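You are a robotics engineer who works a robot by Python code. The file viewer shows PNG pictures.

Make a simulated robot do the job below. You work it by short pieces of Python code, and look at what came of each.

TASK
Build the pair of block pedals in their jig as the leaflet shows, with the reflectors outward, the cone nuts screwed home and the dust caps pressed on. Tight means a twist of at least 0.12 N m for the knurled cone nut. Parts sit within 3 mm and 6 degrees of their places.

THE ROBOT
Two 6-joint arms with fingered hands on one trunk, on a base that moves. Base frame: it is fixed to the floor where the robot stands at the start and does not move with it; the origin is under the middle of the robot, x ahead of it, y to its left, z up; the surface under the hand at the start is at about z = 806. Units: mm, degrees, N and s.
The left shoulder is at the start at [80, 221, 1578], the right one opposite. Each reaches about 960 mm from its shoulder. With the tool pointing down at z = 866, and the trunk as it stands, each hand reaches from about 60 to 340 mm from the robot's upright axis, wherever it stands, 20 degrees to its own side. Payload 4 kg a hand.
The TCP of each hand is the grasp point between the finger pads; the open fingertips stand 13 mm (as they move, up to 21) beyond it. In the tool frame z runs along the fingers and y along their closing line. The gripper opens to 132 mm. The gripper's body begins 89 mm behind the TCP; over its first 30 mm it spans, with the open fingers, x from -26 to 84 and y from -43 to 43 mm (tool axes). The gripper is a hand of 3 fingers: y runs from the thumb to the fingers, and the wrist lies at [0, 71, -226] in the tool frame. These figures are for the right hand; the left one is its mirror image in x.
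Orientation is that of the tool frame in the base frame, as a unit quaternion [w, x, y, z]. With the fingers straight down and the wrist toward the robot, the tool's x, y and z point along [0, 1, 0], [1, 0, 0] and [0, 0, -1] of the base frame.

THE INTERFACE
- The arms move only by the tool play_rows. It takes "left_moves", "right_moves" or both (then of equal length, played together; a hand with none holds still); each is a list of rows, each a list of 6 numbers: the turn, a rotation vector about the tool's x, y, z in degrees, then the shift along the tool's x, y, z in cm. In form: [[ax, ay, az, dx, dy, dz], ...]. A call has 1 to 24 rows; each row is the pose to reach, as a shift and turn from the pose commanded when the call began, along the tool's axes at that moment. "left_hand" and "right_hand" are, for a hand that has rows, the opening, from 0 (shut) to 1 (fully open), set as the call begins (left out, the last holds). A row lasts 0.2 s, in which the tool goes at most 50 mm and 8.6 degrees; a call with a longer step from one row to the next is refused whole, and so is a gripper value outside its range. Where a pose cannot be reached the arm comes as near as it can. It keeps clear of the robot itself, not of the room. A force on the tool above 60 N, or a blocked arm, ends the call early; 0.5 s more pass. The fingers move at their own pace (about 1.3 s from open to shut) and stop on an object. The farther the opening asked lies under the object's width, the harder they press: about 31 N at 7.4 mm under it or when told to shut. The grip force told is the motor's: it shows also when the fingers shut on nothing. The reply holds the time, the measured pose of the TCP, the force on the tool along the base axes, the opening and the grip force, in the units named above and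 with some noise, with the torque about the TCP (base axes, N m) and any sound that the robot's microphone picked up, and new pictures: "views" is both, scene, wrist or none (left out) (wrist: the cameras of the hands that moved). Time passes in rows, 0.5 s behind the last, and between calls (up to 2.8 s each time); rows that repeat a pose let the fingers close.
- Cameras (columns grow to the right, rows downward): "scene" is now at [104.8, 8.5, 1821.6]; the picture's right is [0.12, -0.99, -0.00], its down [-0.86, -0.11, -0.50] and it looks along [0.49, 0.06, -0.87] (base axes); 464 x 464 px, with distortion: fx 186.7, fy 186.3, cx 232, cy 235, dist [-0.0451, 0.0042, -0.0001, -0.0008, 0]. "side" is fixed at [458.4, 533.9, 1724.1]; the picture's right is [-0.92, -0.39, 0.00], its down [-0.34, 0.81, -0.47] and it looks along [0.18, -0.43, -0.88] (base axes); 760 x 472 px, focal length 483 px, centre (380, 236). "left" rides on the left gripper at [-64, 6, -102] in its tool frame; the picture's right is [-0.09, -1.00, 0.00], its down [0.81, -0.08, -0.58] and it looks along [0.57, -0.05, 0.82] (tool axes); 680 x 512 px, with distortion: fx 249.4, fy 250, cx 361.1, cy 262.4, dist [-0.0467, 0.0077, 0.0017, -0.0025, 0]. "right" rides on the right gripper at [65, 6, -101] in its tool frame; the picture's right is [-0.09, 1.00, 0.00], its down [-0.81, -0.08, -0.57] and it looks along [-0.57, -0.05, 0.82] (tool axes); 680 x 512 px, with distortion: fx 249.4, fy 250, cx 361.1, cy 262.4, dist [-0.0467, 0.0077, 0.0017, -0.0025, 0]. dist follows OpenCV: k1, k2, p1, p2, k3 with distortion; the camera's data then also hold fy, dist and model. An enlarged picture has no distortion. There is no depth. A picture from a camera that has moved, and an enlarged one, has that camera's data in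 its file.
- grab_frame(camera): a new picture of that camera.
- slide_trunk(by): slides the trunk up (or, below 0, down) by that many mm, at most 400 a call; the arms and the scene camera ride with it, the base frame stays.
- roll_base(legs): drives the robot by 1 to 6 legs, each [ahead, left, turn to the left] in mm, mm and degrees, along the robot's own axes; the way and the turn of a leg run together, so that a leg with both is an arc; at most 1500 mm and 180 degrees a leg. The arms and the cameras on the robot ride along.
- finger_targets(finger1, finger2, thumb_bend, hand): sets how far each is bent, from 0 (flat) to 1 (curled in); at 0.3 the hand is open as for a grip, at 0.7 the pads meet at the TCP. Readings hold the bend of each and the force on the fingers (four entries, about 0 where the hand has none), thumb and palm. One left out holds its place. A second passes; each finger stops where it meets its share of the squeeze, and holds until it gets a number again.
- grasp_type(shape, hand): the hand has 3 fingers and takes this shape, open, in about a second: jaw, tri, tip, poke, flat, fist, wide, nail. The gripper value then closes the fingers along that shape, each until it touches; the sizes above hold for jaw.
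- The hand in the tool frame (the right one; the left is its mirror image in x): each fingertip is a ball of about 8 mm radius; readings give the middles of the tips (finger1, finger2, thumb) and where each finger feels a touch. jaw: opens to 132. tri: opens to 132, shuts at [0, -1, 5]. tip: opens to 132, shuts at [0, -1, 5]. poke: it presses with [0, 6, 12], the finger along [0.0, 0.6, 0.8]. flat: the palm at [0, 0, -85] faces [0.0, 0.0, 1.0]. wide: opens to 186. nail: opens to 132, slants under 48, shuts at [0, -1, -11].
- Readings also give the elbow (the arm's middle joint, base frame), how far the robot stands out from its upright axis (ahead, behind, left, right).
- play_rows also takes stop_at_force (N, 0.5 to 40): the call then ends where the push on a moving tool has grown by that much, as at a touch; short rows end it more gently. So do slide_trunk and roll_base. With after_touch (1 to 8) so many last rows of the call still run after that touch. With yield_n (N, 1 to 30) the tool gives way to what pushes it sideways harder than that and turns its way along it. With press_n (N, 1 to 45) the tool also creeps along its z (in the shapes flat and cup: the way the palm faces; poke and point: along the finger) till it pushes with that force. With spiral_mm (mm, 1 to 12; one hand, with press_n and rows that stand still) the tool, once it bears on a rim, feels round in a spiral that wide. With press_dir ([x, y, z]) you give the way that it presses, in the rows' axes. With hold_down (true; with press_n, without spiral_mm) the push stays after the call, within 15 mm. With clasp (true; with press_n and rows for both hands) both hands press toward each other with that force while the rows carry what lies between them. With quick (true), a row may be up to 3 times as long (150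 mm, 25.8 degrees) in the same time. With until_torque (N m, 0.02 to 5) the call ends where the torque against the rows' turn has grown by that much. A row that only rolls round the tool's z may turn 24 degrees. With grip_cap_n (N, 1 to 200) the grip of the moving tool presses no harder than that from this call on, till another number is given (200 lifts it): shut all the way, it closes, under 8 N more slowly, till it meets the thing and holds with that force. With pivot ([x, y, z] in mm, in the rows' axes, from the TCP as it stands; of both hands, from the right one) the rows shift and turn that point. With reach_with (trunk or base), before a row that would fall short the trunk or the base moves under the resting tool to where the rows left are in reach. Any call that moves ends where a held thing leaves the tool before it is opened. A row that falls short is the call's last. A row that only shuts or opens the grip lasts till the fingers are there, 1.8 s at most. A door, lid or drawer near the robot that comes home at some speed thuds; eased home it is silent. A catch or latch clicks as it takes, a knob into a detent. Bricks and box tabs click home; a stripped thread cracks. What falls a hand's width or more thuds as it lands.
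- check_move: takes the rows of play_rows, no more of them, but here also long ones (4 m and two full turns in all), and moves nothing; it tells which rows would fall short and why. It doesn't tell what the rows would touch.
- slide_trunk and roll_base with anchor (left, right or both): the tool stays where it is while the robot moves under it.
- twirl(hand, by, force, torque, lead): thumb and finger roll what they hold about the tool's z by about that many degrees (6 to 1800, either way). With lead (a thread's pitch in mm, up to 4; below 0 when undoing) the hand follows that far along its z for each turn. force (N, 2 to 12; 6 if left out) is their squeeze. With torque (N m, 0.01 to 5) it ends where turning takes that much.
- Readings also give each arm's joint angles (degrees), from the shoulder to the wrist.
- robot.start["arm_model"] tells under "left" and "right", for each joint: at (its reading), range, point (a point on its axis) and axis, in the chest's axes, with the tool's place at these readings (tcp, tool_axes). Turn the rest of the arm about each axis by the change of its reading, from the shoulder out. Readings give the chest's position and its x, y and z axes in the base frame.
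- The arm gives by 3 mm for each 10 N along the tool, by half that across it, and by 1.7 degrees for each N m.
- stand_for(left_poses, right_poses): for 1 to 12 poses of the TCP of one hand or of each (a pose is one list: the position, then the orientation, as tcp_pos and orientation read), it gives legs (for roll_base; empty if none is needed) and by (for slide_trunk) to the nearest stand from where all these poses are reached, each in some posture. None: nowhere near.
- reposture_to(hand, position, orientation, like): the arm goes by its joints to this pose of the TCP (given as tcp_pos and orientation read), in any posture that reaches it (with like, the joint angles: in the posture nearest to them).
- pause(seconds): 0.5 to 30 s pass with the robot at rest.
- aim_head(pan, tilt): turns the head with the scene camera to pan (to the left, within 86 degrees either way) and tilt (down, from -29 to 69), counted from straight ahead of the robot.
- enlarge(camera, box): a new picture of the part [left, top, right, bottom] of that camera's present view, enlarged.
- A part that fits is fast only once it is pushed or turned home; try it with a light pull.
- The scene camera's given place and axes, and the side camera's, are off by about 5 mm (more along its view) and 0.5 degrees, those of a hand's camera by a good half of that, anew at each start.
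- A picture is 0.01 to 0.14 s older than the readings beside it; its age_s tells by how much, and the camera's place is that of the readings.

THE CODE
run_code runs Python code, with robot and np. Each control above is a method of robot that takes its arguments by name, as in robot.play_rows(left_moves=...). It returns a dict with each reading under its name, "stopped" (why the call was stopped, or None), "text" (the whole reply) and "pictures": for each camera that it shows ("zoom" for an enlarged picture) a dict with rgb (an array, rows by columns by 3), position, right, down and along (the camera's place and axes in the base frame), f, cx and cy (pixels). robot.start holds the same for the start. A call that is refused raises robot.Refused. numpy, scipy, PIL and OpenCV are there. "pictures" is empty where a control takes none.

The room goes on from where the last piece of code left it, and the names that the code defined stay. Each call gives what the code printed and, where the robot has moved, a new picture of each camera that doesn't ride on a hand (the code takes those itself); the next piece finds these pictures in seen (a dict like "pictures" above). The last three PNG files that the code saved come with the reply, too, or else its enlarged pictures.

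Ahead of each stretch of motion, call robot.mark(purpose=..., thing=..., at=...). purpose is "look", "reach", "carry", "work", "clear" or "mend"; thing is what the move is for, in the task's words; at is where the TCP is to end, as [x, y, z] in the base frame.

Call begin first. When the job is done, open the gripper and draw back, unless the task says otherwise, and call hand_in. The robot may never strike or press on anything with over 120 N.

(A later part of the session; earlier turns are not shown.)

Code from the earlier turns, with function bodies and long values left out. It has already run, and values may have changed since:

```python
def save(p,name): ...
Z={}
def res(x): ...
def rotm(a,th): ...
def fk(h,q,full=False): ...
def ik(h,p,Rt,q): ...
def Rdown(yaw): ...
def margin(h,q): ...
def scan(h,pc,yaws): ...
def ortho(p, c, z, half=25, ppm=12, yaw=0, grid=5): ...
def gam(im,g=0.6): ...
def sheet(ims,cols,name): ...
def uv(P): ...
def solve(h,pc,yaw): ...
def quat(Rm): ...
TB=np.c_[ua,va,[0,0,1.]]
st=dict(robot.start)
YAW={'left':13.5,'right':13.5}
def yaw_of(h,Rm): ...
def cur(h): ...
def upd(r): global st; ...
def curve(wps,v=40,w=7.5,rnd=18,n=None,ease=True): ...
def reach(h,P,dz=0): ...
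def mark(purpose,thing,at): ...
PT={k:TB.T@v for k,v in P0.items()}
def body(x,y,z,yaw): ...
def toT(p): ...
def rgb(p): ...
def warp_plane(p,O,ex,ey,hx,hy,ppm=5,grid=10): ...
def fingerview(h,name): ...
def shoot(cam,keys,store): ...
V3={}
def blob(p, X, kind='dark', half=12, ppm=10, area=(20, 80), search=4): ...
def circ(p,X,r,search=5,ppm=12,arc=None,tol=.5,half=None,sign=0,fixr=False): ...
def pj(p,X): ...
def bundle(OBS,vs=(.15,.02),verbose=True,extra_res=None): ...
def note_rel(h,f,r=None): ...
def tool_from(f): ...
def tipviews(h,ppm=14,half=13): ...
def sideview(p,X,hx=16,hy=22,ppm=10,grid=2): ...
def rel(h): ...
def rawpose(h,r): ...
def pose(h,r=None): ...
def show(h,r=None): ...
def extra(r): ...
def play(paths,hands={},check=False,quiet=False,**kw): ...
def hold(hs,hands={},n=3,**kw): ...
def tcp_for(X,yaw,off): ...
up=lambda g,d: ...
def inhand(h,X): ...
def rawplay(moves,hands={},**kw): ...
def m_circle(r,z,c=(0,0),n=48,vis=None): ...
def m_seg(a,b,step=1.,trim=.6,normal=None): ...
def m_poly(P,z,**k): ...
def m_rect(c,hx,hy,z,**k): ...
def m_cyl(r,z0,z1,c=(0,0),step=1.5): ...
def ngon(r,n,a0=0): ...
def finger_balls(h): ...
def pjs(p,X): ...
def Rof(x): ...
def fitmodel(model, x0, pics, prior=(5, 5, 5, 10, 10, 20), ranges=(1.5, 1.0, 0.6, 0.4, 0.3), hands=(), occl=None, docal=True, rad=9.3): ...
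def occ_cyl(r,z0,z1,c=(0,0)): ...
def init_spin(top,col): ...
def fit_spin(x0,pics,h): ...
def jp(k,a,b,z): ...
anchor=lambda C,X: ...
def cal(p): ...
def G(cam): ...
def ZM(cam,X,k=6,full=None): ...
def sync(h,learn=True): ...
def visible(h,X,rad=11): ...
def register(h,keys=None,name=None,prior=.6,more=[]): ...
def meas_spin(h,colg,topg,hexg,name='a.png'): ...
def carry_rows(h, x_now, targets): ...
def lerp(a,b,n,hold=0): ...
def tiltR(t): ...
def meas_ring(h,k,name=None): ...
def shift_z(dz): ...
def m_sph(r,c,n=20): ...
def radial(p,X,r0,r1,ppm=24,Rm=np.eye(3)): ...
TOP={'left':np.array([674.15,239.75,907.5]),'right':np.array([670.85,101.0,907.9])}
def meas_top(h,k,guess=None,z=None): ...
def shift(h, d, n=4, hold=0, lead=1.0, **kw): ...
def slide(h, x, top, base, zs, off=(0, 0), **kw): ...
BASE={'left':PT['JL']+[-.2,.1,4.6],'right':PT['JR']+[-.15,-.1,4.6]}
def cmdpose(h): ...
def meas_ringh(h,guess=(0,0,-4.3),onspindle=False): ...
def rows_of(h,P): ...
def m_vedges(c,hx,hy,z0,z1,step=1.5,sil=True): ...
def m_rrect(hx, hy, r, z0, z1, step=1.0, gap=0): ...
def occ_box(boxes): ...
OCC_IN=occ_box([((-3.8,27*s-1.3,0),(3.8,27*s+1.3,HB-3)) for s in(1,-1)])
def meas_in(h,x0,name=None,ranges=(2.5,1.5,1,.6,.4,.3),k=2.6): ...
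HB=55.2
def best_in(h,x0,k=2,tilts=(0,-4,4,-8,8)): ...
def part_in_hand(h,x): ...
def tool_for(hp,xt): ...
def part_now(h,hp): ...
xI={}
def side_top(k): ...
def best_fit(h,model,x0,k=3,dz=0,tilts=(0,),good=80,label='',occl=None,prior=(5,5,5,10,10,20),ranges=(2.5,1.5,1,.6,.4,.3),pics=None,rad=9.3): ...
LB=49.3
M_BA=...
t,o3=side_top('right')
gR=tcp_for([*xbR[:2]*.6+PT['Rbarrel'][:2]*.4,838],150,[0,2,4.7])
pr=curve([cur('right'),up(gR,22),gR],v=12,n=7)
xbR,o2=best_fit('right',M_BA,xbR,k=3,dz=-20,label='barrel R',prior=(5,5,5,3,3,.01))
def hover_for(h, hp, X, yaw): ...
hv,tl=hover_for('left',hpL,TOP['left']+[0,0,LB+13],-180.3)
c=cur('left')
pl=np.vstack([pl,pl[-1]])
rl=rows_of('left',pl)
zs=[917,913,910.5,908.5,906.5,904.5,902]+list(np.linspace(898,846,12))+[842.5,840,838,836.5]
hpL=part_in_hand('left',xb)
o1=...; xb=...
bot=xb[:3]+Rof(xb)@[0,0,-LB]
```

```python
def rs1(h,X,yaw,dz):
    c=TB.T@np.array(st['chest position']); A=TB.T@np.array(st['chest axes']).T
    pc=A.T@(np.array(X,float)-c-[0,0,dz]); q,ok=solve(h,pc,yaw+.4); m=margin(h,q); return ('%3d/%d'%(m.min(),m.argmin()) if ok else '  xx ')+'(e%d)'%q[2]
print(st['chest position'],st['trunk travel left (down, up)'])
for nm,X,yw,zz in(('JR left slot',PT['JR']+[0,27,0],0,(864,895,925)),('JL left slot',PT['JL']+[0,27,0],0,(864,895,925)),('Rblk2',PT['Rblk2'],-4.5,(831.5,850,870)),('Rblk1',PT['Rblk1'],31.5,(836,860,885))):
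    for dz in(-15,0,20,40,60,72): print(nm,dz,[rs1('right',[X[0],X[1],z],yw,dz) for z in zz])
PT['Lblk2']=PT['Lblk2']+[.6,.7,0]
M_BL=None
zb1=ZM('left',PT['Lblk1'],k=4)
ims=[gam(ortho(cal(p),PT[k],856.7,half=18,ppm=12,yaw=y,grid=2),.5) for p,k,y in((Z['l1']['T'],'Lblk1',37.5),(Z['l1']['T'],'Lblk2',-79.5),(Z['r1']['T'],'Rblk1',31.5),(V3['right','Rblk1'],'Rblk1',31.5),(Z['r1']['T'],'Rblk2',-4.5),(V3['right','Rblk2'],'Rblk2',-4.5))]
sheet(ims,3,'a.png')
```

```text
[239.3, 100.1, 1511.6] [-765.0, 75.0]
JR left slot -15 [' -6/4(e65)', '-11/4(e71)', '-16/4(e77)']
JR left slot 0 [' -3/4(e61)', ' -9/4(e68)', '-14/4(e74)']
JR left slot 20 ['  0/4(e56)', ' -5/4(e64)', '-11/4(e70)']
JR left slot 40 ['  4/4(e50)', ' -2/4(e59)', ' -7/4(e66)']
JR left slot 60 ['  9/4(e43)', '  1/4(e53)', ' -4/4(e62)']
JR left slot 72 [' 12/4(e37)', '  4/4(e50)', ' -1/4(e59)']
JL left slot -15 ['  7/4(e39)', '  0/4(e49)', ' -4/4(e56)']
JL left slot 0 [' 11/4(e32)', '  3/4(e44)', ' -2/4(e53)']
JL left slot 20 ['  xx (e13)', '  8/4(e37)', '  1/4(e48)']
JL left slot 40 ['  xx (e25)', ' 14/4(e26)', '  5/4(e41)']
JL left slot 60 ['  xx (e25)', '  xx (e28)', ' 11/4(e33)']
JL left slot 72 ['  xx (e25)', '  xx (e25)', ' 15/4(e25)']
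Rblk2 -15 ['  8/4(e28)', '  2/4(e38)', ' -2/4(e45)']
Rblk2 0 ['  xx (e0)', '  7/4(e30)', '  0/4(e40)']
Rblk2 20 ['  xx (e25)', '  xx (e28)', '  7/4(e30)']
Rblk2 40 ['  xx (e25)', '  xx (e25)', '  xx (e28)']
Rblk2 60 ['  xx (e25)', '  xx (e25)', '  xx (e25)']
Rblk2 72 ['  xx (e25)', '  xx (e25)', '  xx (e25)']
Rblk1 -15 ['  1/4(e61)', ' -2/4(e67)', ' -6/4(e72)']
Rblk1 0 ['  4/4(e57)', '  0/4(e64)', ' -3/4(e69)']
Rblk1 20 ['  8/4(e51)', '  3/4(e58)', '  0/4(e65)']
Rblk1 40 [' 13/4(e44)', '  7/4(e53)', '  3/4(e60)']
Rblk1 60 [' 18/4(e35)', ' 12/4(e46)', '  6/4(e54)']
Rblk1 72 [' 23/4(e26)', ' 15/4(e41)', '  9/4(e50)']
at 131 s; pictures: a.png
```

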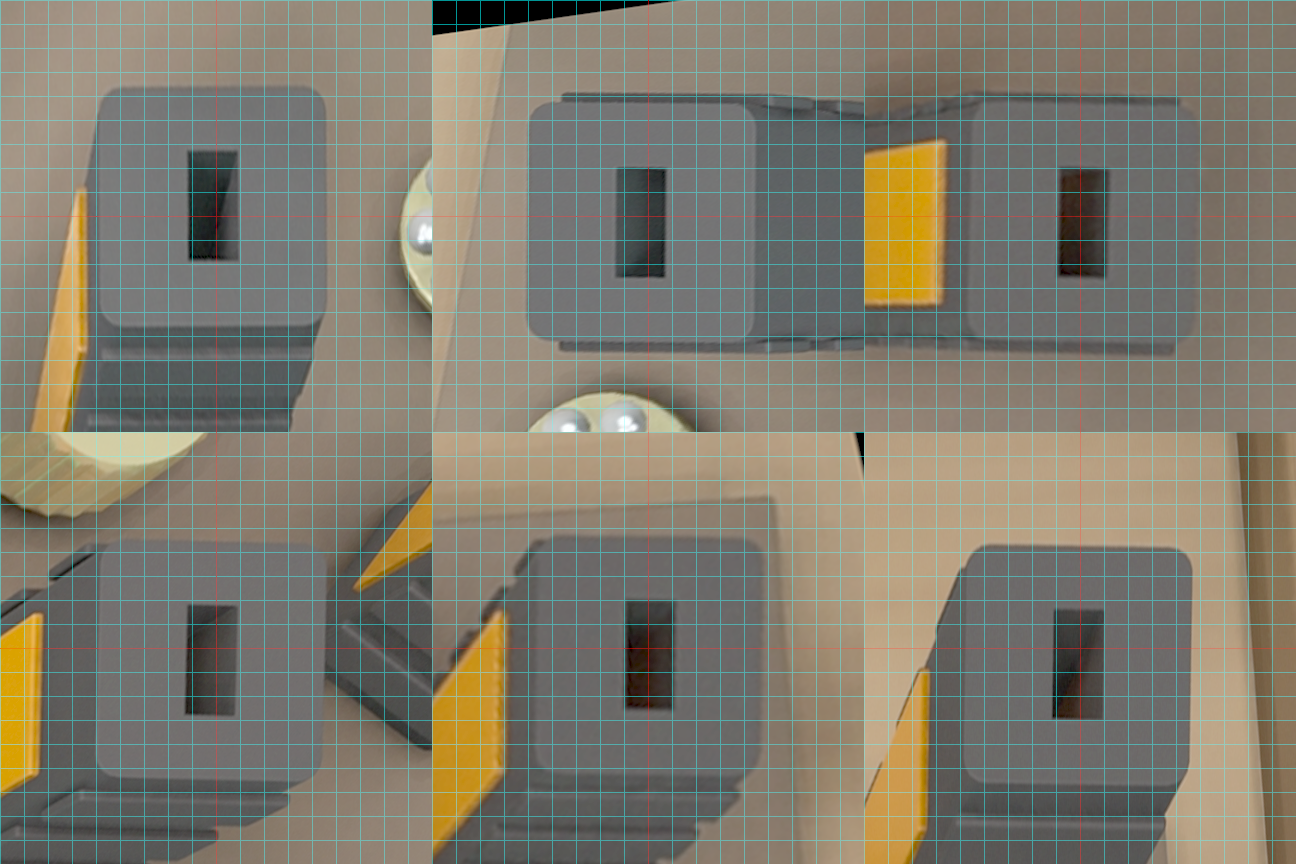

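```python
BY={'Lblk1':-142.5,'Lblk2':-79.3,'Rblk1':30.3,'Rblk2':-5.7}
for k in BY: PT[k][2]=855.6
sync('right'); xbR,o2=best_fit('right',M_BA,xbR,k=3,dz=-20,label='barrel R',prior=(5,5,5,5,5,.01),tilts=(0,-3,3))
hpR=part_in_hand('right',xbR); hv,tl=hover_for('right',hpR,TOP['right']+[0,0,LB+14],179.7); print(hv,tl)
c=cur('left'); hvL=np.r_[PT['Lblk1'][:2],884,BY['Lblk1']]
pl=np.vstack([c,curve([c,up(c,14),c+[0,62,40,0],up(hvL,16),hvL],v=26,w=7,rnd=14)])
c=cur('right'); pr=curve([c,up(c,50),np.r_[hv[0]-2,30,hv[2]+6,170],up(hv,6),hv],v=32,w=7,rnd=26,n=len(pl)); pr=np.vstack([pr,pr[-1]])
print(len(pl),reach('left',pl),'|',reach('right',pr))
mark('carry','right barrel',PT['JR']+[0,0,48])
TILT={'right':tl}; r=play({'left':pl,'right':pr},hands={'left':38/132}); TILT={}
register('right')
xbR,o1=best_fit('right',M_BA,part_now('right',hpR)*[1,1,1,1,1,0],k=3,dz=-25,label='barrel R',prior=(5,5,5,5,5,.01),tilts=(0,-3,3))
bot=xbR[:3]+Rof(xbR)@[0,0,-LB]; print('bottom - top',bot-TOP['right'])
sheet([o1,rgb(ZM('side',TOP['right']))],2,'a.png'); save(ZM('left',PT['Lblk1']-[0,0,20],k=3.5),'b.png')
```

```text
barrel R [657.49 -74.86 856.36  -2.85  -1.48  -0.  ] [0.15 0.26 0.35 0.22 0.13 0.01] [91] in hand [ -0.75   4.54 -14.71] yaw rel 29.92 axis in hand [-1.63  2.87]
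[675.14 100.33 955.97 179.7 ] (np.float64(-2.861752121205472), np.float64(1.6471860657646762))
12 20/5 18/5 14/5 9/5 7/5 12/5 17/5 22/5 26/5 31/5 35/5 35/5 | 35/5 33/5 31/5 29/5 27/5 25/5 23/5 22/5 21/5 21/5 21/5 21/5 21/5
left [731.41 418.79 884.97] yaw -142.52 tilt [-0.23 -0.26] F [-0.  -0.4  0. ] T [-0.01 -0.02 -0.02] gap 38.3 grip 0.1 ff [0.1, 0.1, 0.0, 0.1, 0.0, 0.0] 
   tips [[-11.8, 27.1, 5.0], [11.9, 28.1, 5.8], [-0.4, -28.4, 4.0]] q [1.0, 1.0, 91.0, -26.0, -61.0, -136.0] chest z 1513.0 stopped: None
   miss [ 0.28 -0.68  0.97 -0.02]
right [674.62 101.64 955.23] yaw 179.74 tilt [-3.11  1.43] F [-0.4  0.5  0. ] T [ 0.    0.   -0.03] gap 11.7 grip 10.3 ff [3.1, 7.3, 0.1, 0.0, 8.6, 0.0] 
   tips [[12.2, 10.8, 4.5], [-12.2, 14.0, 5.4], [0.4, -12.6, 3.1]] q [-27.0, -2.0, 106.0, -16.0, -71.0, -152.0] chest z 1513.0 stopped: None
   miss [-0.52  1.31 -0.73  0.04]
  >> right_touch: [[5.6, 8.8, 3.4], [-8.3, 9.8, 4.8], [-1.9, -6.9, 2.6]]
register right 6 pts shift [ 0.2  -0.06  0.62] res 2.0 tool [674.82 101.58 955.85]
barrel R [671.21 101.85 970.36   0.89   0.1   -0.  ] [0.05 0.35 0.39 0.26 0.11 0.01] [76] in hand [ -0.61   4.4  -14.28] yaw rel 0.26 axis in hand [-0.53  3.01]
bottom - top [-0.23  1.94 13.47]
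at 134 s; pictures: scene, side, a.png, b.png
```

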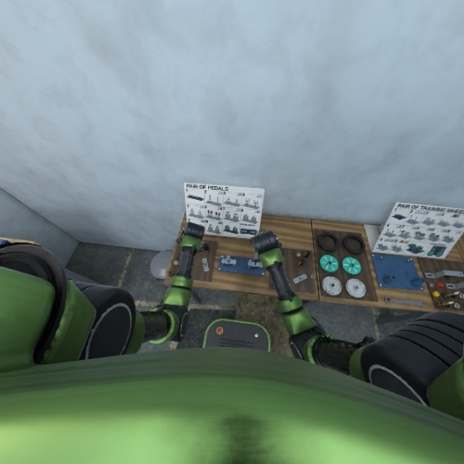

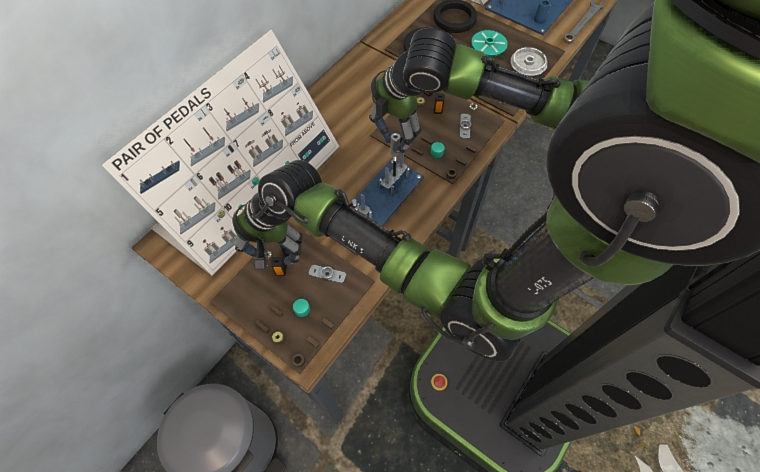

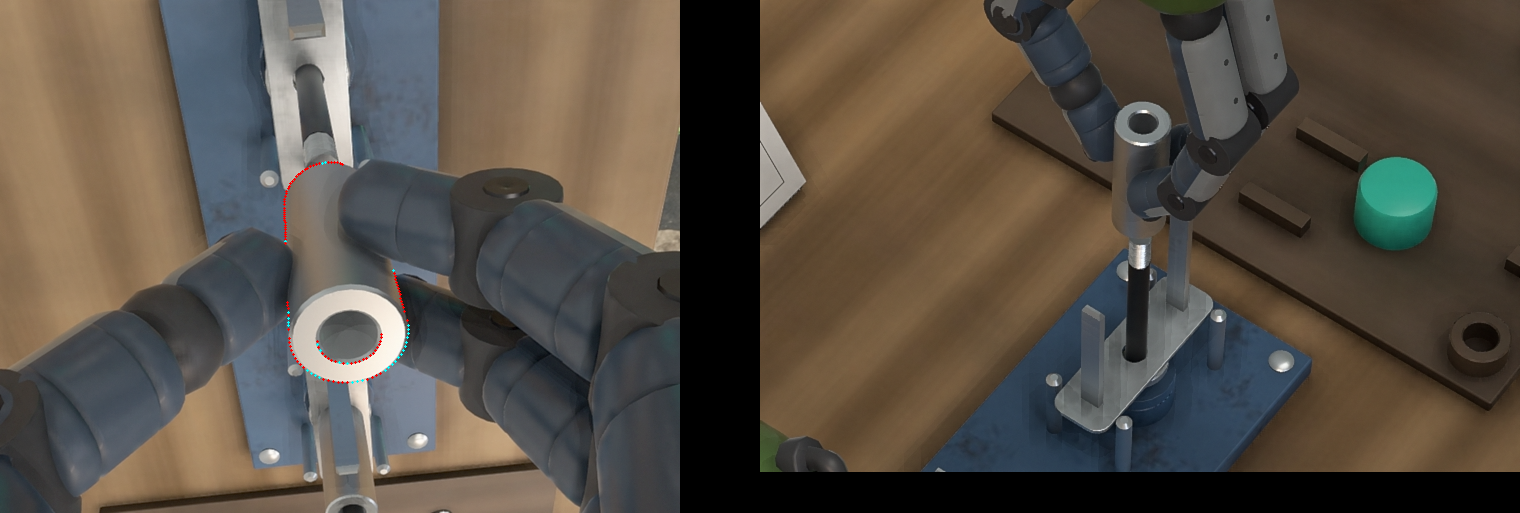

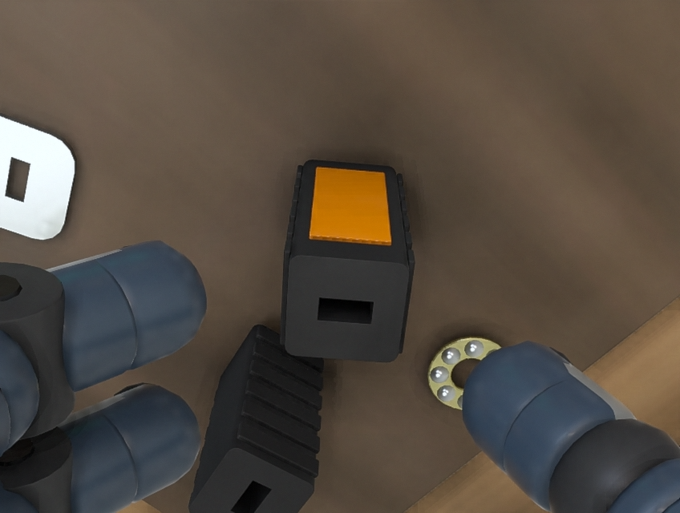

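```python
def barrel2(h,x0):
    pics=[ZM(h,x0[:3]-[0,0,25],k=3),ZM('side',x0[:3]-[0,0,25])]
    x,o=best_fit(h,M_BA,x0,pics=pics,label='barrel 2cam',prior=(3,3,3,3,3,.01),ranges=(1,.6,.4,.3)); b=x[:3]+Rof(x)@[0,0,-LB]; print('bottom - top',b-TOP[h]); return x,b,o
xbR,bot,o=barrel2('right',xbR); hpR=part_in_hand('right',xbR)
tg=np.r_[TOP['right']+[0,0,LB+4.5],0,0,0]
r=rawplay({'right':carry_rows('right',xbR,lerp(xbR,tg,3,hold=1))}); register('right')
xbR,bot,o=barrel2('right',part_now('right',hpR)*[1,1,1,1,1,0]); save({'rgb':o},'a.png')
```

```text
barrel 2cam [671.19 101.99 970.06   0.87   0.14  -0.  ] [0.04 0.07 0.07 0.12 0.09 0.01] [76, 77] in hand [ -0.74   4.4  -13.98] yaw rel 0.26 axis in hand [-0.55  2.98]
bottom - top [-0.27  2.07 13.17]
right [675.26  99.04 946.93] yaw 179.75 tilt [-2.66  1.04] F [ 0.9  0.3 -0.5] T [-0.01 -0.02 -0.01] gap 11.7 grip 9.6 ff [3.2, 7.4, 0.0, 0.0, 8.6, 0.1] 
   tips [[12.2, 10.8, 4.5], [-12.2, 14.0, 5.4], [0.4, -12.6, 3.1]] q [-27.0, -2.0, 105.0, -16.0, -69.0, -152.0] chest z 1513.0 stopped: None
  >> right_touch: [[6.2, 8.8, 4.1], [-8.7, 9.6, 5.1], [-1.2, -7.1, 2.7]]
register right 7 pts shift [-1.25  1.17  0.8 ] res 1.0 tool [674.   100.22 947.73]
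barrel 2cam [670.27 100.56 962.03   0.55  -0.25   0.  ] [0.04 0.07 0.07 0.13 0.09 0.01] [76, 81] in hand [ -0.58   4.4  -14.1 ] yaw rel 0.25 axis in hand [-0.47  2.91]
bottom - top [-0.86  0.36  5.13]
at 135 s; pictures: scene, side, a.png
```

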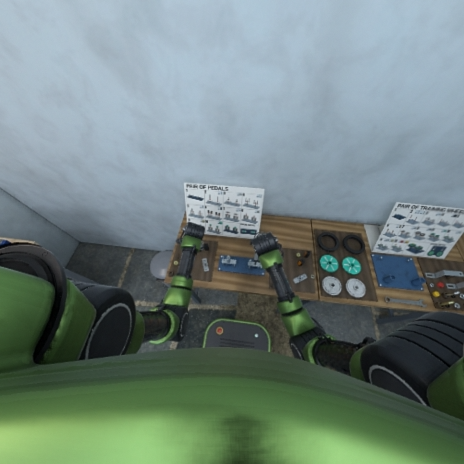

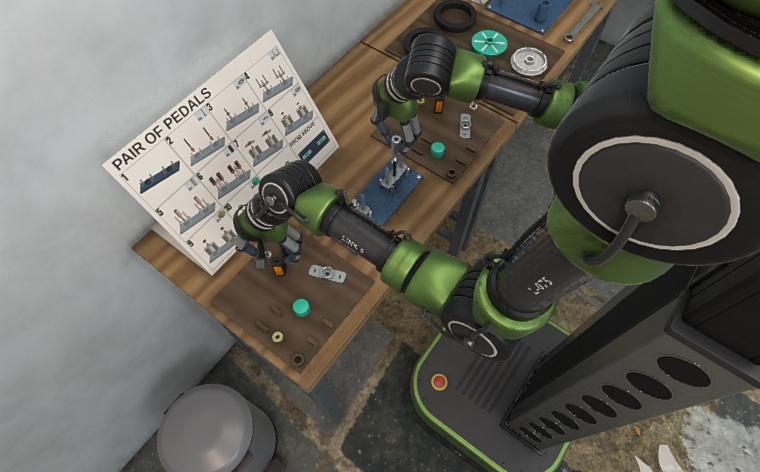

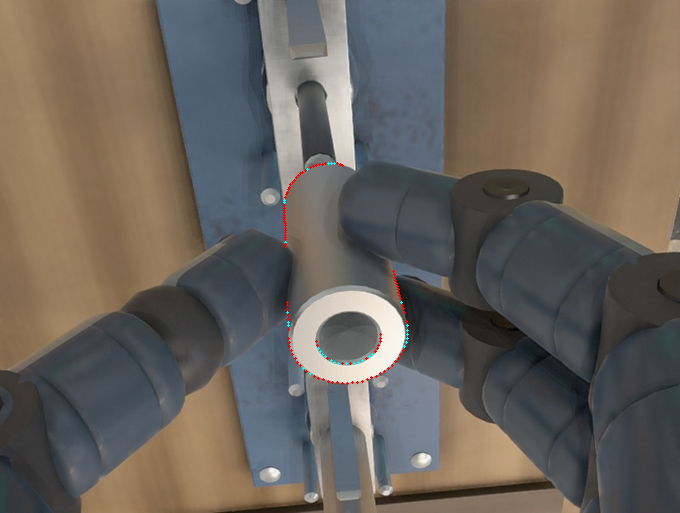

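```python
zs=[912,910.5,908.5,906.5,904.5,902]+list(np.linspace(898,846,12))+[842.5,840,838,836.5]
hpR=part_in_hand('right',xbR)
r=slide('right',bot,TOP['right']-[.15,0,0],BASE['right']-[.4,0,0],zs,stop_at_force=3); register('right')
xbR,bot,o=barrel2('right',part_now('right',hpR)*[1,1,1,1,1,0]); print(bot)
sync('left')
zb1=ZM('left',PT['Lblk1']-[0,0,20],k=3.5); pc=cal(zb1)
a=Rof([0,0,0,0,0,37.5])
ims=[gam(ortho(pc,PT['Lblk1'],855.6,half=14,ppm=18,yaw=37.5,grid=2),.45),gam(warp_plane(pc,PT['Lblk1']+a@[0,10.2,-25],a[:,0],np.array([0,0,-1.]),14,28,ppm=12,grid=2),.6),gam(warp_plane(cal(Z['d2']['T']),PT['Rblk1']+Rof([0,0,0,0,0,30.3])@[0,10.2,-25],Rof([0,0,0,0,0,30.3])[:,0],np.array([0,0,-1.]),14,28,ppm=12,grid=2),.6)]
sheet(ims,3,'a.png'); save(ZM('side',xbR[:3]),'b.png')
```

```text
right [676.32  99.13 874.77] yaw 179.74 tilt [-2.62  1.09] F [-0.1 -0.5 -0.2] T [-0.01  0.02 -0.04] gap 10.6 grip 9.6 ff [3.5, 7.8, 0.0, 0.0, 8.6, 0.1] 
   tips [[12.2, 10.8, 4.5], [-12.2, 14.0, 5.4], [0.6, -12.6, 4.1]] q [-27.0, -2.0, 93.0, -18.0, -58.0, -148.0] chest z 1513.0 stopped: stopped in row 22 (right hand): the force on the tool changed by as much as was asked; the commanded pose now lies on the row's line, as far along as the tool got
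  >> right_touch: [[5.9, 8.5, 3.6], [-7.4, 9.8, 4.9], [-1.3, -6.7, 3.7]]
  >> stopped in row 22 (right hand): the force on the tool changed by as much as was asked; the commanded pose now lies on the row's line, as far along as the tool got
register right 6 pts shift [-0.3   0.14 -0.35] res 0.8 tool [676.02  99.27 874.42]
barrel 2cam [673.22  99.29 888.79   1.53   2.06   0.  ] [0.04 0.09 0.09 0.22 0.11 0.01] [60, 70] in hand [ -0.28   3.45 -14.23] yaw rel 0.26 axis in hand [0.45 0.56]
bottom - top [  0.1   -0.06 -68.06]
[671.45 100.61 839.54]
at 140 s; pictures: scene, side, a.png, b.png
```

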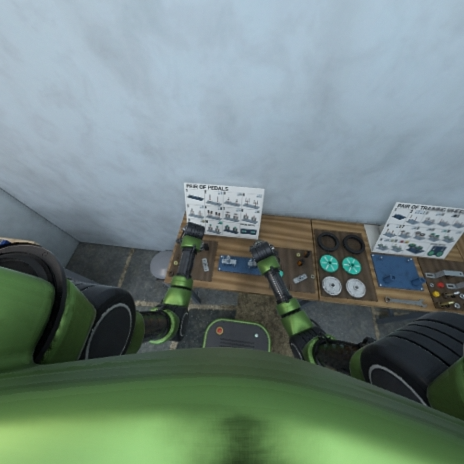

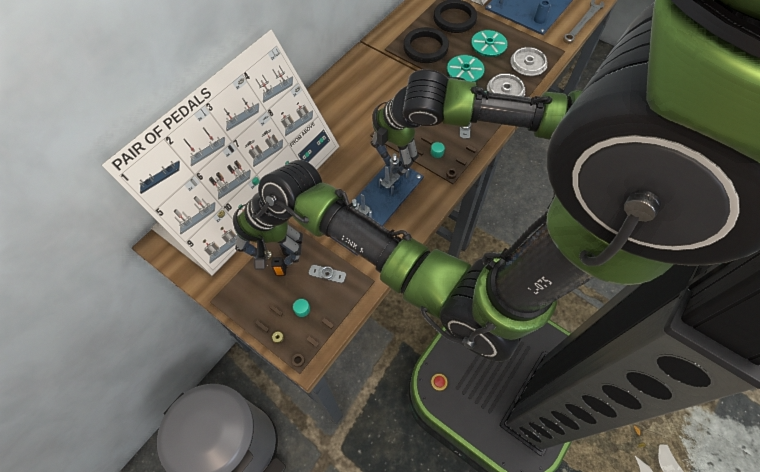

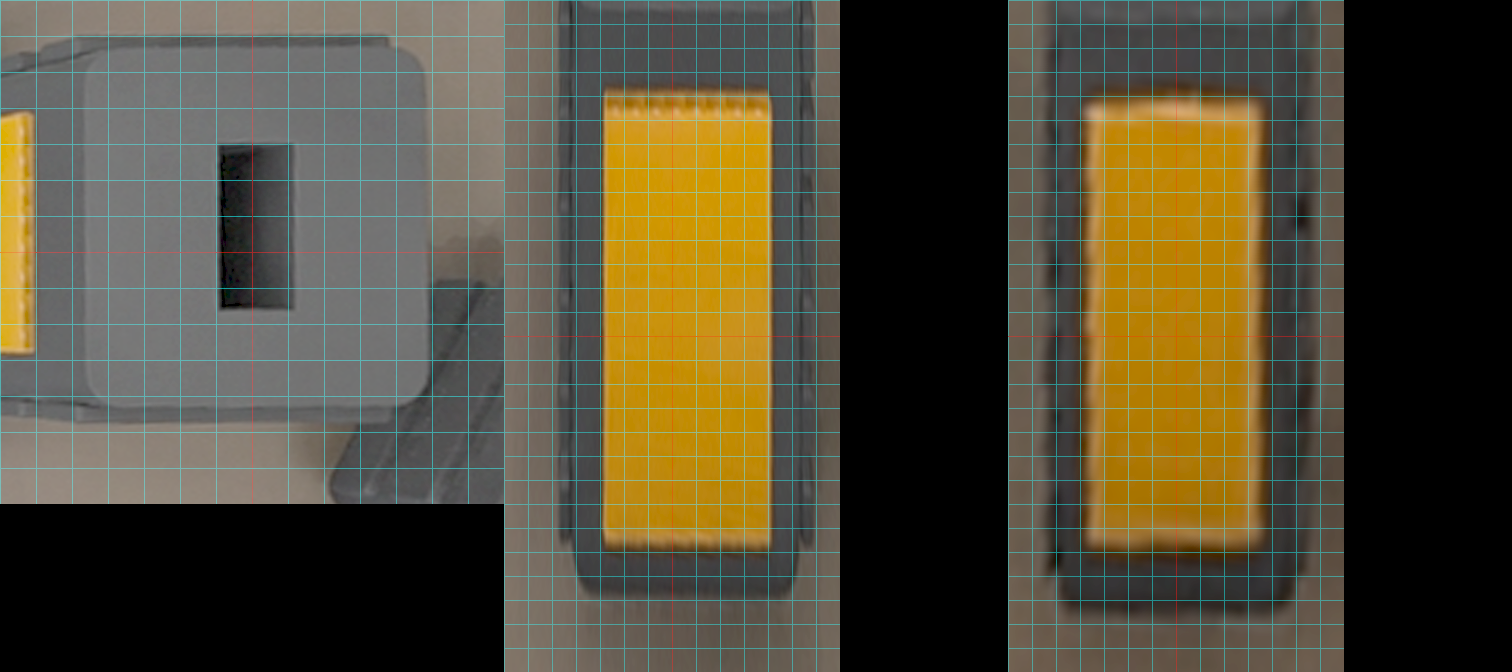

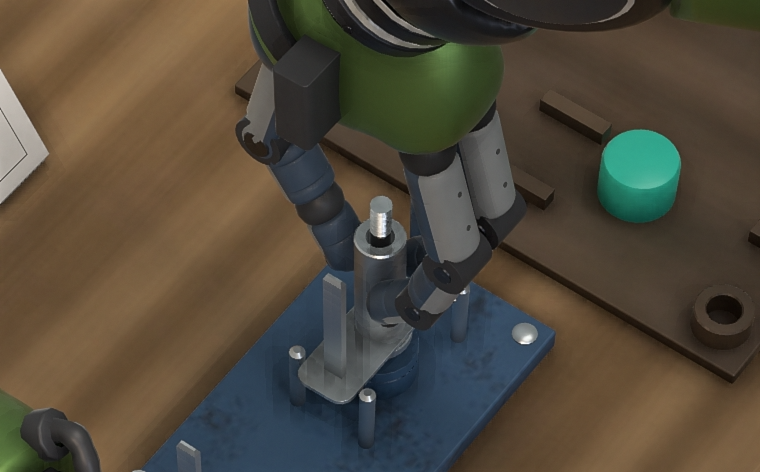

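```python
LK=49.3
def m_arc(c,r,z,a0,a1,n=6,near=True):
    a=np.radians(np.linspace(a0,a1,n)); X=np.c_[c[0]+r*np.cos(a),c[1]+r*np.sin(a),np.full(n,z)]; T=np.c_[-np.sin(a),np.cos(a),0*a]; N=np.c_[np.cos(a),np.sin(a)]
    def f(cam):
        k=(((cam[:2]-X[:,:2])*N).sum(1)>0)==near; return X[k],T[k]
    return f
def block_model(L=LK,zr0=-6.5,zr1=-42.8,yr=10.4):
    M=m_rect((0,0),4.55,2.05,0,step=.35,trim=.4)
    for s in(1,-1):
        M+=[m_seg((-7.3,9.5*s,0),(7.3,9.5*s,0),step=.7),m_seg((10*s,-7,0),(10*s,7,0),step=.7),m_seg((-7.3,9.5*s,-L),(7.3,9.5*s,-L),step=.35,normal=(0,s,0)),m_seg((10*s,-7,-L),(10*s,7,-L),step=.5,normal=(s,0,0))]
        M+=[m_seg((7*s,yr-.3,zr0-1),(7*s,yr-.3,zr1+1),step=1,normal=(0,1,0))]
    for (a,b),a0 in(((1,1),0),((-1,1),90),((-1,-1),180),((1,-1),270)):
        M+=[m_arc((7.5*a,7*b),2.5,-L,a0+10,a0+80,n=8),m_arc((7.5*a,7*b),2.5,0,a0+10,a0+80,n=5,near=False)]
    return M
M_BK=block_model()
for L_ in(48.5,49.3,50):
    x,o1=best_fit('left',block_model(L_),[*PT['Lblk1'],0,0,37.5],pics=[zb1],label='block %s'%L_,ranges=(2,1.2,.8,.5,.3,.25))
x2,o2=best_fit('left',M_BK,[*PT['Lblk2'],0,0,-79.3],k=4,dz=-20,label='block2',ranges=(2,1.2,.8,.5,.3,.25))
sheet([gam(o1,.8),gam(o2,.8)],2,'a.png')
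```

```text
block 48.5 [732.34 420.16 855.74  -0.78  -0.88  37.97] [0.09 0.1  0.27 0.1  0.11 0.26] [87] in hand [-0.94 -1.7  29.15] yaw rel 0.58 axis in hand [-1.13  0.51]
block 49.3 [732.38 420.13 855.63  -0.95  -1.09  37.93] [0.1  0.1  0.28 0.1  0.11 0.27] [84] in hand [-0.89 -1.7  29.26] yaw rel 0.54 axis in hand [-1.4   0.58]
block 50 [732.44 420.07 855.46  -1.48  -0.76  37.75] [0.1  0.11 0.28 0.1  0.12 0.27] [84] in hand [-0.8  -1.72 29.43] yaw rel 0.36 axis in hand [-1.62 -0.01]
block2 [746.69 377.   856.08   0.19   0.09 -80.05] [0.12 0.18 0.26 0.12 0.08 0.28] [88] in hand [42.06 13.12 28.9 ] yaw rel 62.56 axis in hand [0.23 0.33]
at 140 s; pictures: a.png
```

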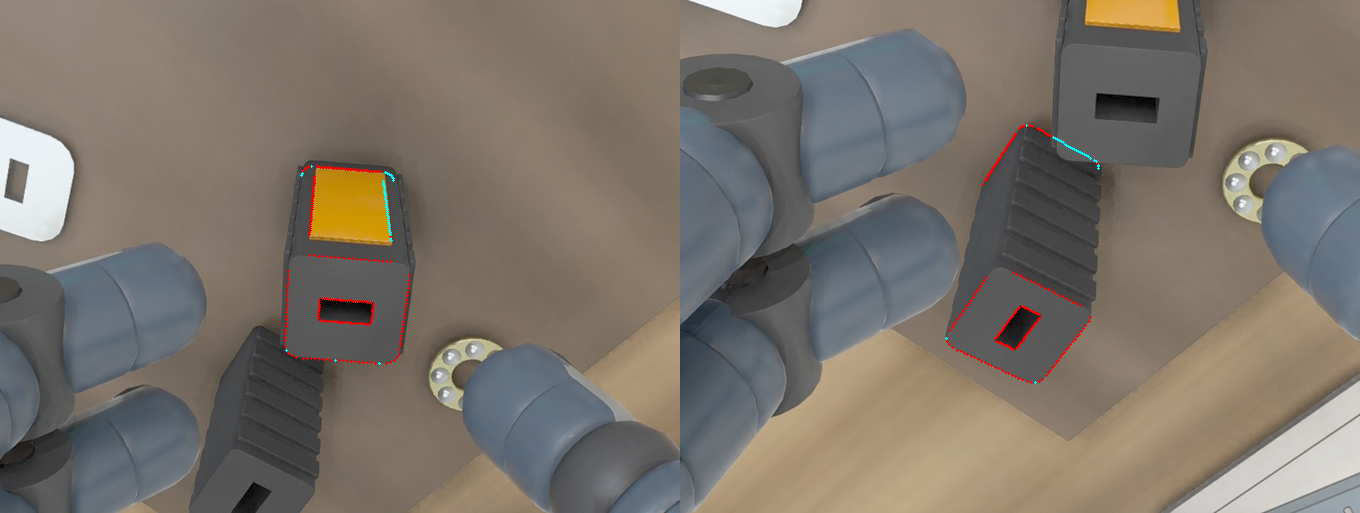

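```python
LK=49.5
def block_model(L=LK,zr0=-6.8,zr1=-42.7,yr=10.5):
    M=m_rect((0,0),4.55,2.05,0,step=.35,trim=.4)
    M+=[m_seg((-7.3,-9.5,-L),(7.3,-9.5,-L),step=.35,normal=(0,-1,0)),m_seg((-6.8,yr,zr1),(6.8,yr,zr1),step=.35,normal=(0,1,0))]
    for s in(1,-1):
        M+=[m_seg((-7.3,9.5*s,0),(7.3,9.5*s,0),step=.7),m_seg((10*s,-7,0),(10*s,7,0),step=.7),m_seg((10*s,-7,-L),(10*s,7,-L),step=.5,normal=(s,0,0))]
        M+=[m_seg((7*s,yr-.1,zr0-1),(7*s,yr-.1,zr1+1),step=1,normal=(0,1,0))]
    for (a,b),a0 in(((1,1),0),((-1,1),90),((-1,-1),180),((1,-1),270)):
        M+=[m_arc((7.5*a,7*b),2.5,0,a0+10,a0+80,n=5,near=False)]
        if b<0: M+=[m_arc((7.5*a,7*b),2.5,-L,a0+10,a0+80,n=8)]
    return M
M_BK=block_model(); RK=(2,1.2,.8,.5,.3,.25)
x1,o1=best_fit('left',M_BK,[*PT['Lblk1'],0,0,37.5],pics=[zb1],label='block',ranges=RK)
gL=tcp_for([*x1[:2],829.5],x1[5]-180,[0,1,4.7]); pl=curve([cur('left'),up(gL,30),gL],v=12,n=8)
c=cur('right'); hvR=np.r_[PT['Rblk2'][:2]+[-4,6],886,22]
pr=np.vstack([c,curve([c,up(c,14),c+[0,-62,42,0],hvR],v=30,w=8.2,rnd=10,n=23)]); print(np.abs(np.diff(pr,axis=0)).max(0),reach('right',pr)); print(pr[:7])
save({'rgb':o1},'a.png')
```

```text
block [732.25 420.27 856.02  -0.18  -0.06  37.89] [0.09 0.1  0.25 0.11 0.12 0.27] [99] in hand [-1.09 -1.68 28.87] yaw rel 0.49 axis in hand [-0.16  0.22]
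[ 4.27 27.61 15.2   8.25] 26/5 24/5 19/5 14/5 22/5 30/5 38/5 44/4 40/4 37/4 33/4 29/4 25/4 21/4 18/4 14/4 11/4 8/4 5/4 3/4 1/4 0/4 0/4 0/4
[[676.02  99.27 874.42 179.74]
 [676.02  94.99 889.62 179.74]
 [676.02  67.81 902.62 179.74]
 [676.23  40.2  914.77 179.33]
 [680.39  26.09 914.79 171.3 ]
 [684.67  15.16 913.2  163.05]
 [688.94   4.24 911.61 154.8 ]]
at 140 s; pictures: a.png
```

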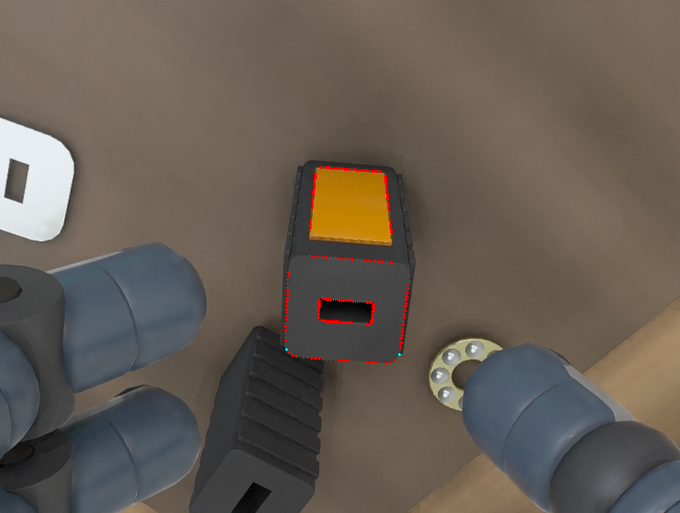

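```python
c=cur('right'); hvR=np.r_[PT['Rblk2'][:2],884,35]
pr=np.vstack([c,curve([c,up(c,14),c+[0,-62,42,0],hvR],v=30,w=8.0,rnd=10,n=23)]); print(reach('right',pr))
mark('reach','left pedal block',gL)
r=play({'left':pl,'right':pr},hands={'right':38/132})
x1,o1=best_fit('left',M_BK,x1,k=3,dz=-22,label='Lblk1',ranges=RK)
x4,o2=best_fit('right',M_BK,[*PT['Rblk2'],0,0,-5.7],k=3.5,dz=-22,label='Rblk2',ranges=RK)
sheet([o1,o2],2,'a.png'); save(ZM('side',PT['JR']+[0,45,45]),'b.png')
```

```text
26/5 24/5 19/5 14/5 20/5 27/5 34/5 41/5 43/4 40/4 36/4 33/4 30/4 26/4 23/4 20/4 17/4 14/4 11/4 9/4 7/4 5/4 4/4 4/4
left [731.47 421.5  833.75] yaw -142.23 tilt [-0.25 -0.23] F [ 0.5 -0.1 -1.3] T [-0.03 -0.01  0.01] gap 38.3 grip 0.0 ff [0.1, 0.0, 0.0, 0.0, 0.0, 0.0] 
   tips [[-11.8, 27.1, 5.0], [11.9, 28.1, 5.8], [-0.4, -28.4, 4.0]] q [1.0, 2.0, 81.0, -29.0, -53.0, -132.0] chest z 1513.1 stopped: None
   miss [-1.57  0.61 -0.45 -0.11]
right [ 761.8  -177.46  883.39] yaw 34.98 tilt [-0.18  0.09] F [-0.1 -0.6 -0.6] T [ 0.    0.   -0.02] gap 37.9 grip 0.1 ff [0.0, 0.0, 0.0, 0.0, 0.0, 0.0] 
   tips [[12.1, 26.7, 4.9], [-12.3, 27.4, 5.0], [-0.1, -28.6, 4.1]] q [7.0, 27.0, 55.0, -28.0, -112.0, -46.0] chest z 1513.1 stopped: None
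   miss [ 0.05  0.2  -0.61 -0.02]
Lblk1 [731.01 421.23 855.75  -0.29  -0.05  37.61] [0.07 0.08 0.13 0.1  0.11 0.25] [99] in hand [ -0.06   0.65 -22.  ] yaw rel -0.16 axis in hand [-0.24  0.2 ]
Rblk2 [ 763.5  -177.19  855.88   -0.21    0.59   -5.19] [0.09 0.13 0.31 0.09 0.08 0.21] [86] in hand [-0.83  1.59 27.51] yaw rel -40.17 axis in hand [0.01 0.51]
at 146 s; pictures: scene, side, a.png, b.png
```

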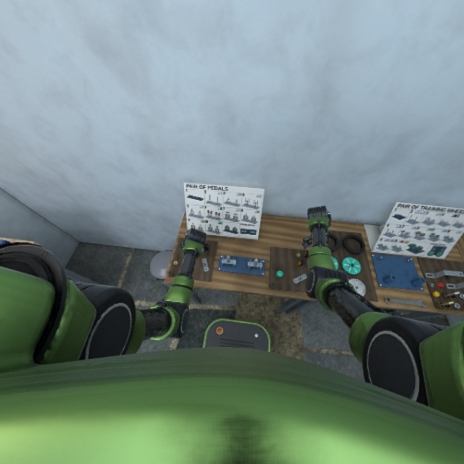

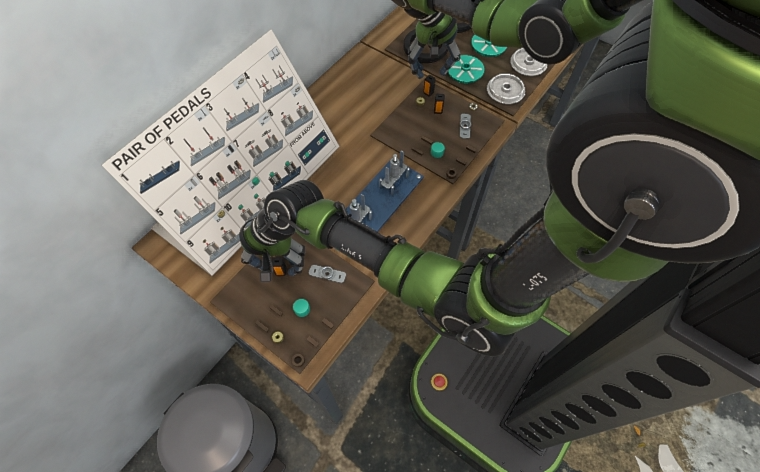

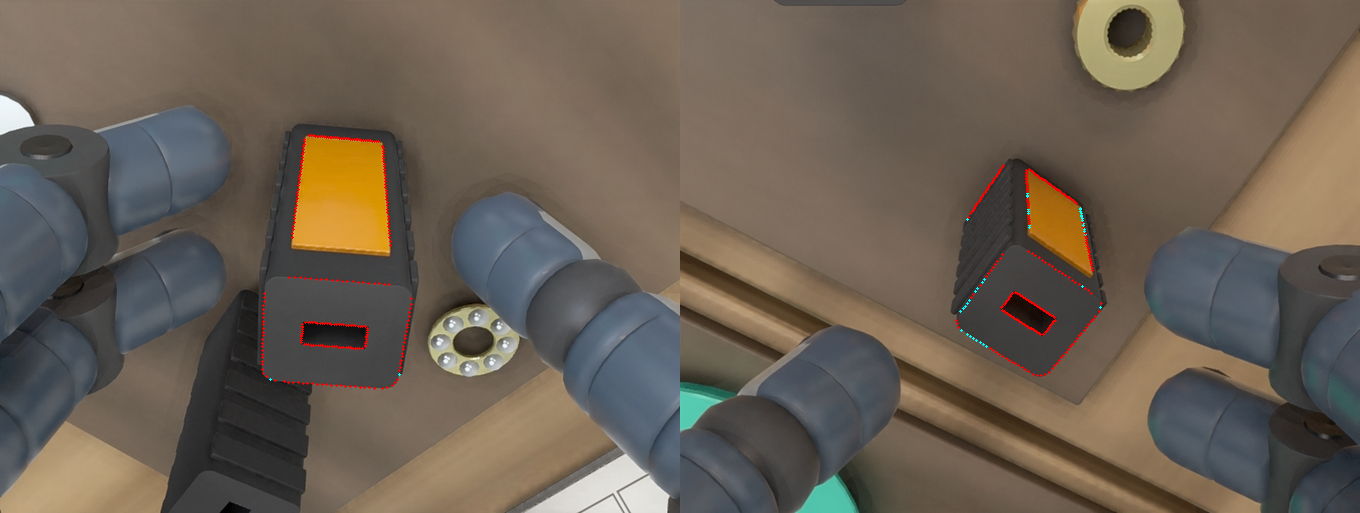

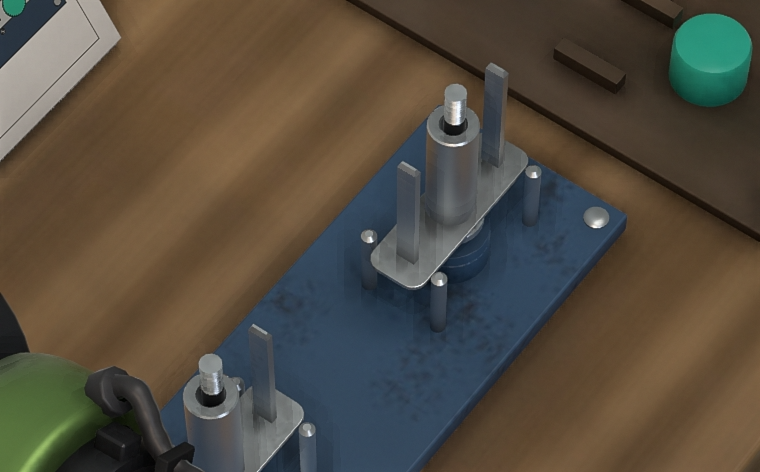

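```python
def side_plate(k,extra_occ=None):
    x0=xI[k]; z=ZM('side',x0[:3]+[0,0,25]); oc=lambda X,c:OCC_IN(X,c)|occ_cyl(9.8,0,50)(X,c)|occ_cyl(4.3,0,69)(X,c)|(extra_occ(X,c) if extra_occ else False)
    f=fitmodel(M_IN2,x0,[z],occl=oc,prior=(1,1,.1,3,3,3),ranges=(2,1.2,.8,.5,.4)); print('plate',k,f['x'],f['sd'],f['inl']); return f['x'],f['ov'][0]
M_IN2=[m_rrect(11.95,37.9,6.5,-1.2,-.2,gap=6)]
for s in(1,-1): M_IN2+=[m_vedges((0,27*s),4,1.5,4,HB-3.5,step=1)]+m_rect((0,27*s),3.5,.6,HB,step=.5,trim=.3)[::2]
xp,o3=side_plate('right'); xI['right']=xp
r=rawplay({'left':[[0]*6]*5},hands={'left':0},grip_cap_n=10)
x1,o1=best_fit('left',M_BK,x1,k=3,dz=-22,label='Lblk1',ranges=RK,tilts=(0,3,-3))
sheet([o1,o3],2,'a.png')
```

```text
plate right [671.16 101.56 839.44   0.37   0.34 179.94] [0.07 0.12 0.1  0.13 0.14 0.09] [84]
left [731.46 421.55 833.7 ] yaw -142.22 tilt [-0.25 -0.23] F [-0.1 -0.1  0.6] T [0.01 0.02 0.02] gap 18.0 grip 10.0 ff [5.5, 4.6, 0.0, 0.0, 10.0, 0.1] 
   tips [[-11.6, 16.3, 5.5], [11.6, 17.3, 4.6], [0.2, -16.1, 4.8]] q [1.0, 2.0, 81.0, -29.0, -53.0, -132.0] chest z 1513.1 stopped: None
  >> left_mean force: [0.17, 0.04, -0.01]
  >> left_touch: [[-10.6, 11.3, 4.6], [10.1, 13.3, 5.2], [-0.1, -9.2, 4.3]]
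  >> right_mean force: [0.21, -0.13, -0.03]
Lblk1 [730.   420.79 856.21   0.3   -1.84  34.92] [0.07 0.08 0.13 0.1  0.11 0.24] [98] in hand [ -0.29   1.75 -22.51] yaw rel -2.86 axis in hand [-0.86  1.98]
at 147 s; pictures: scene, side, a.png
```

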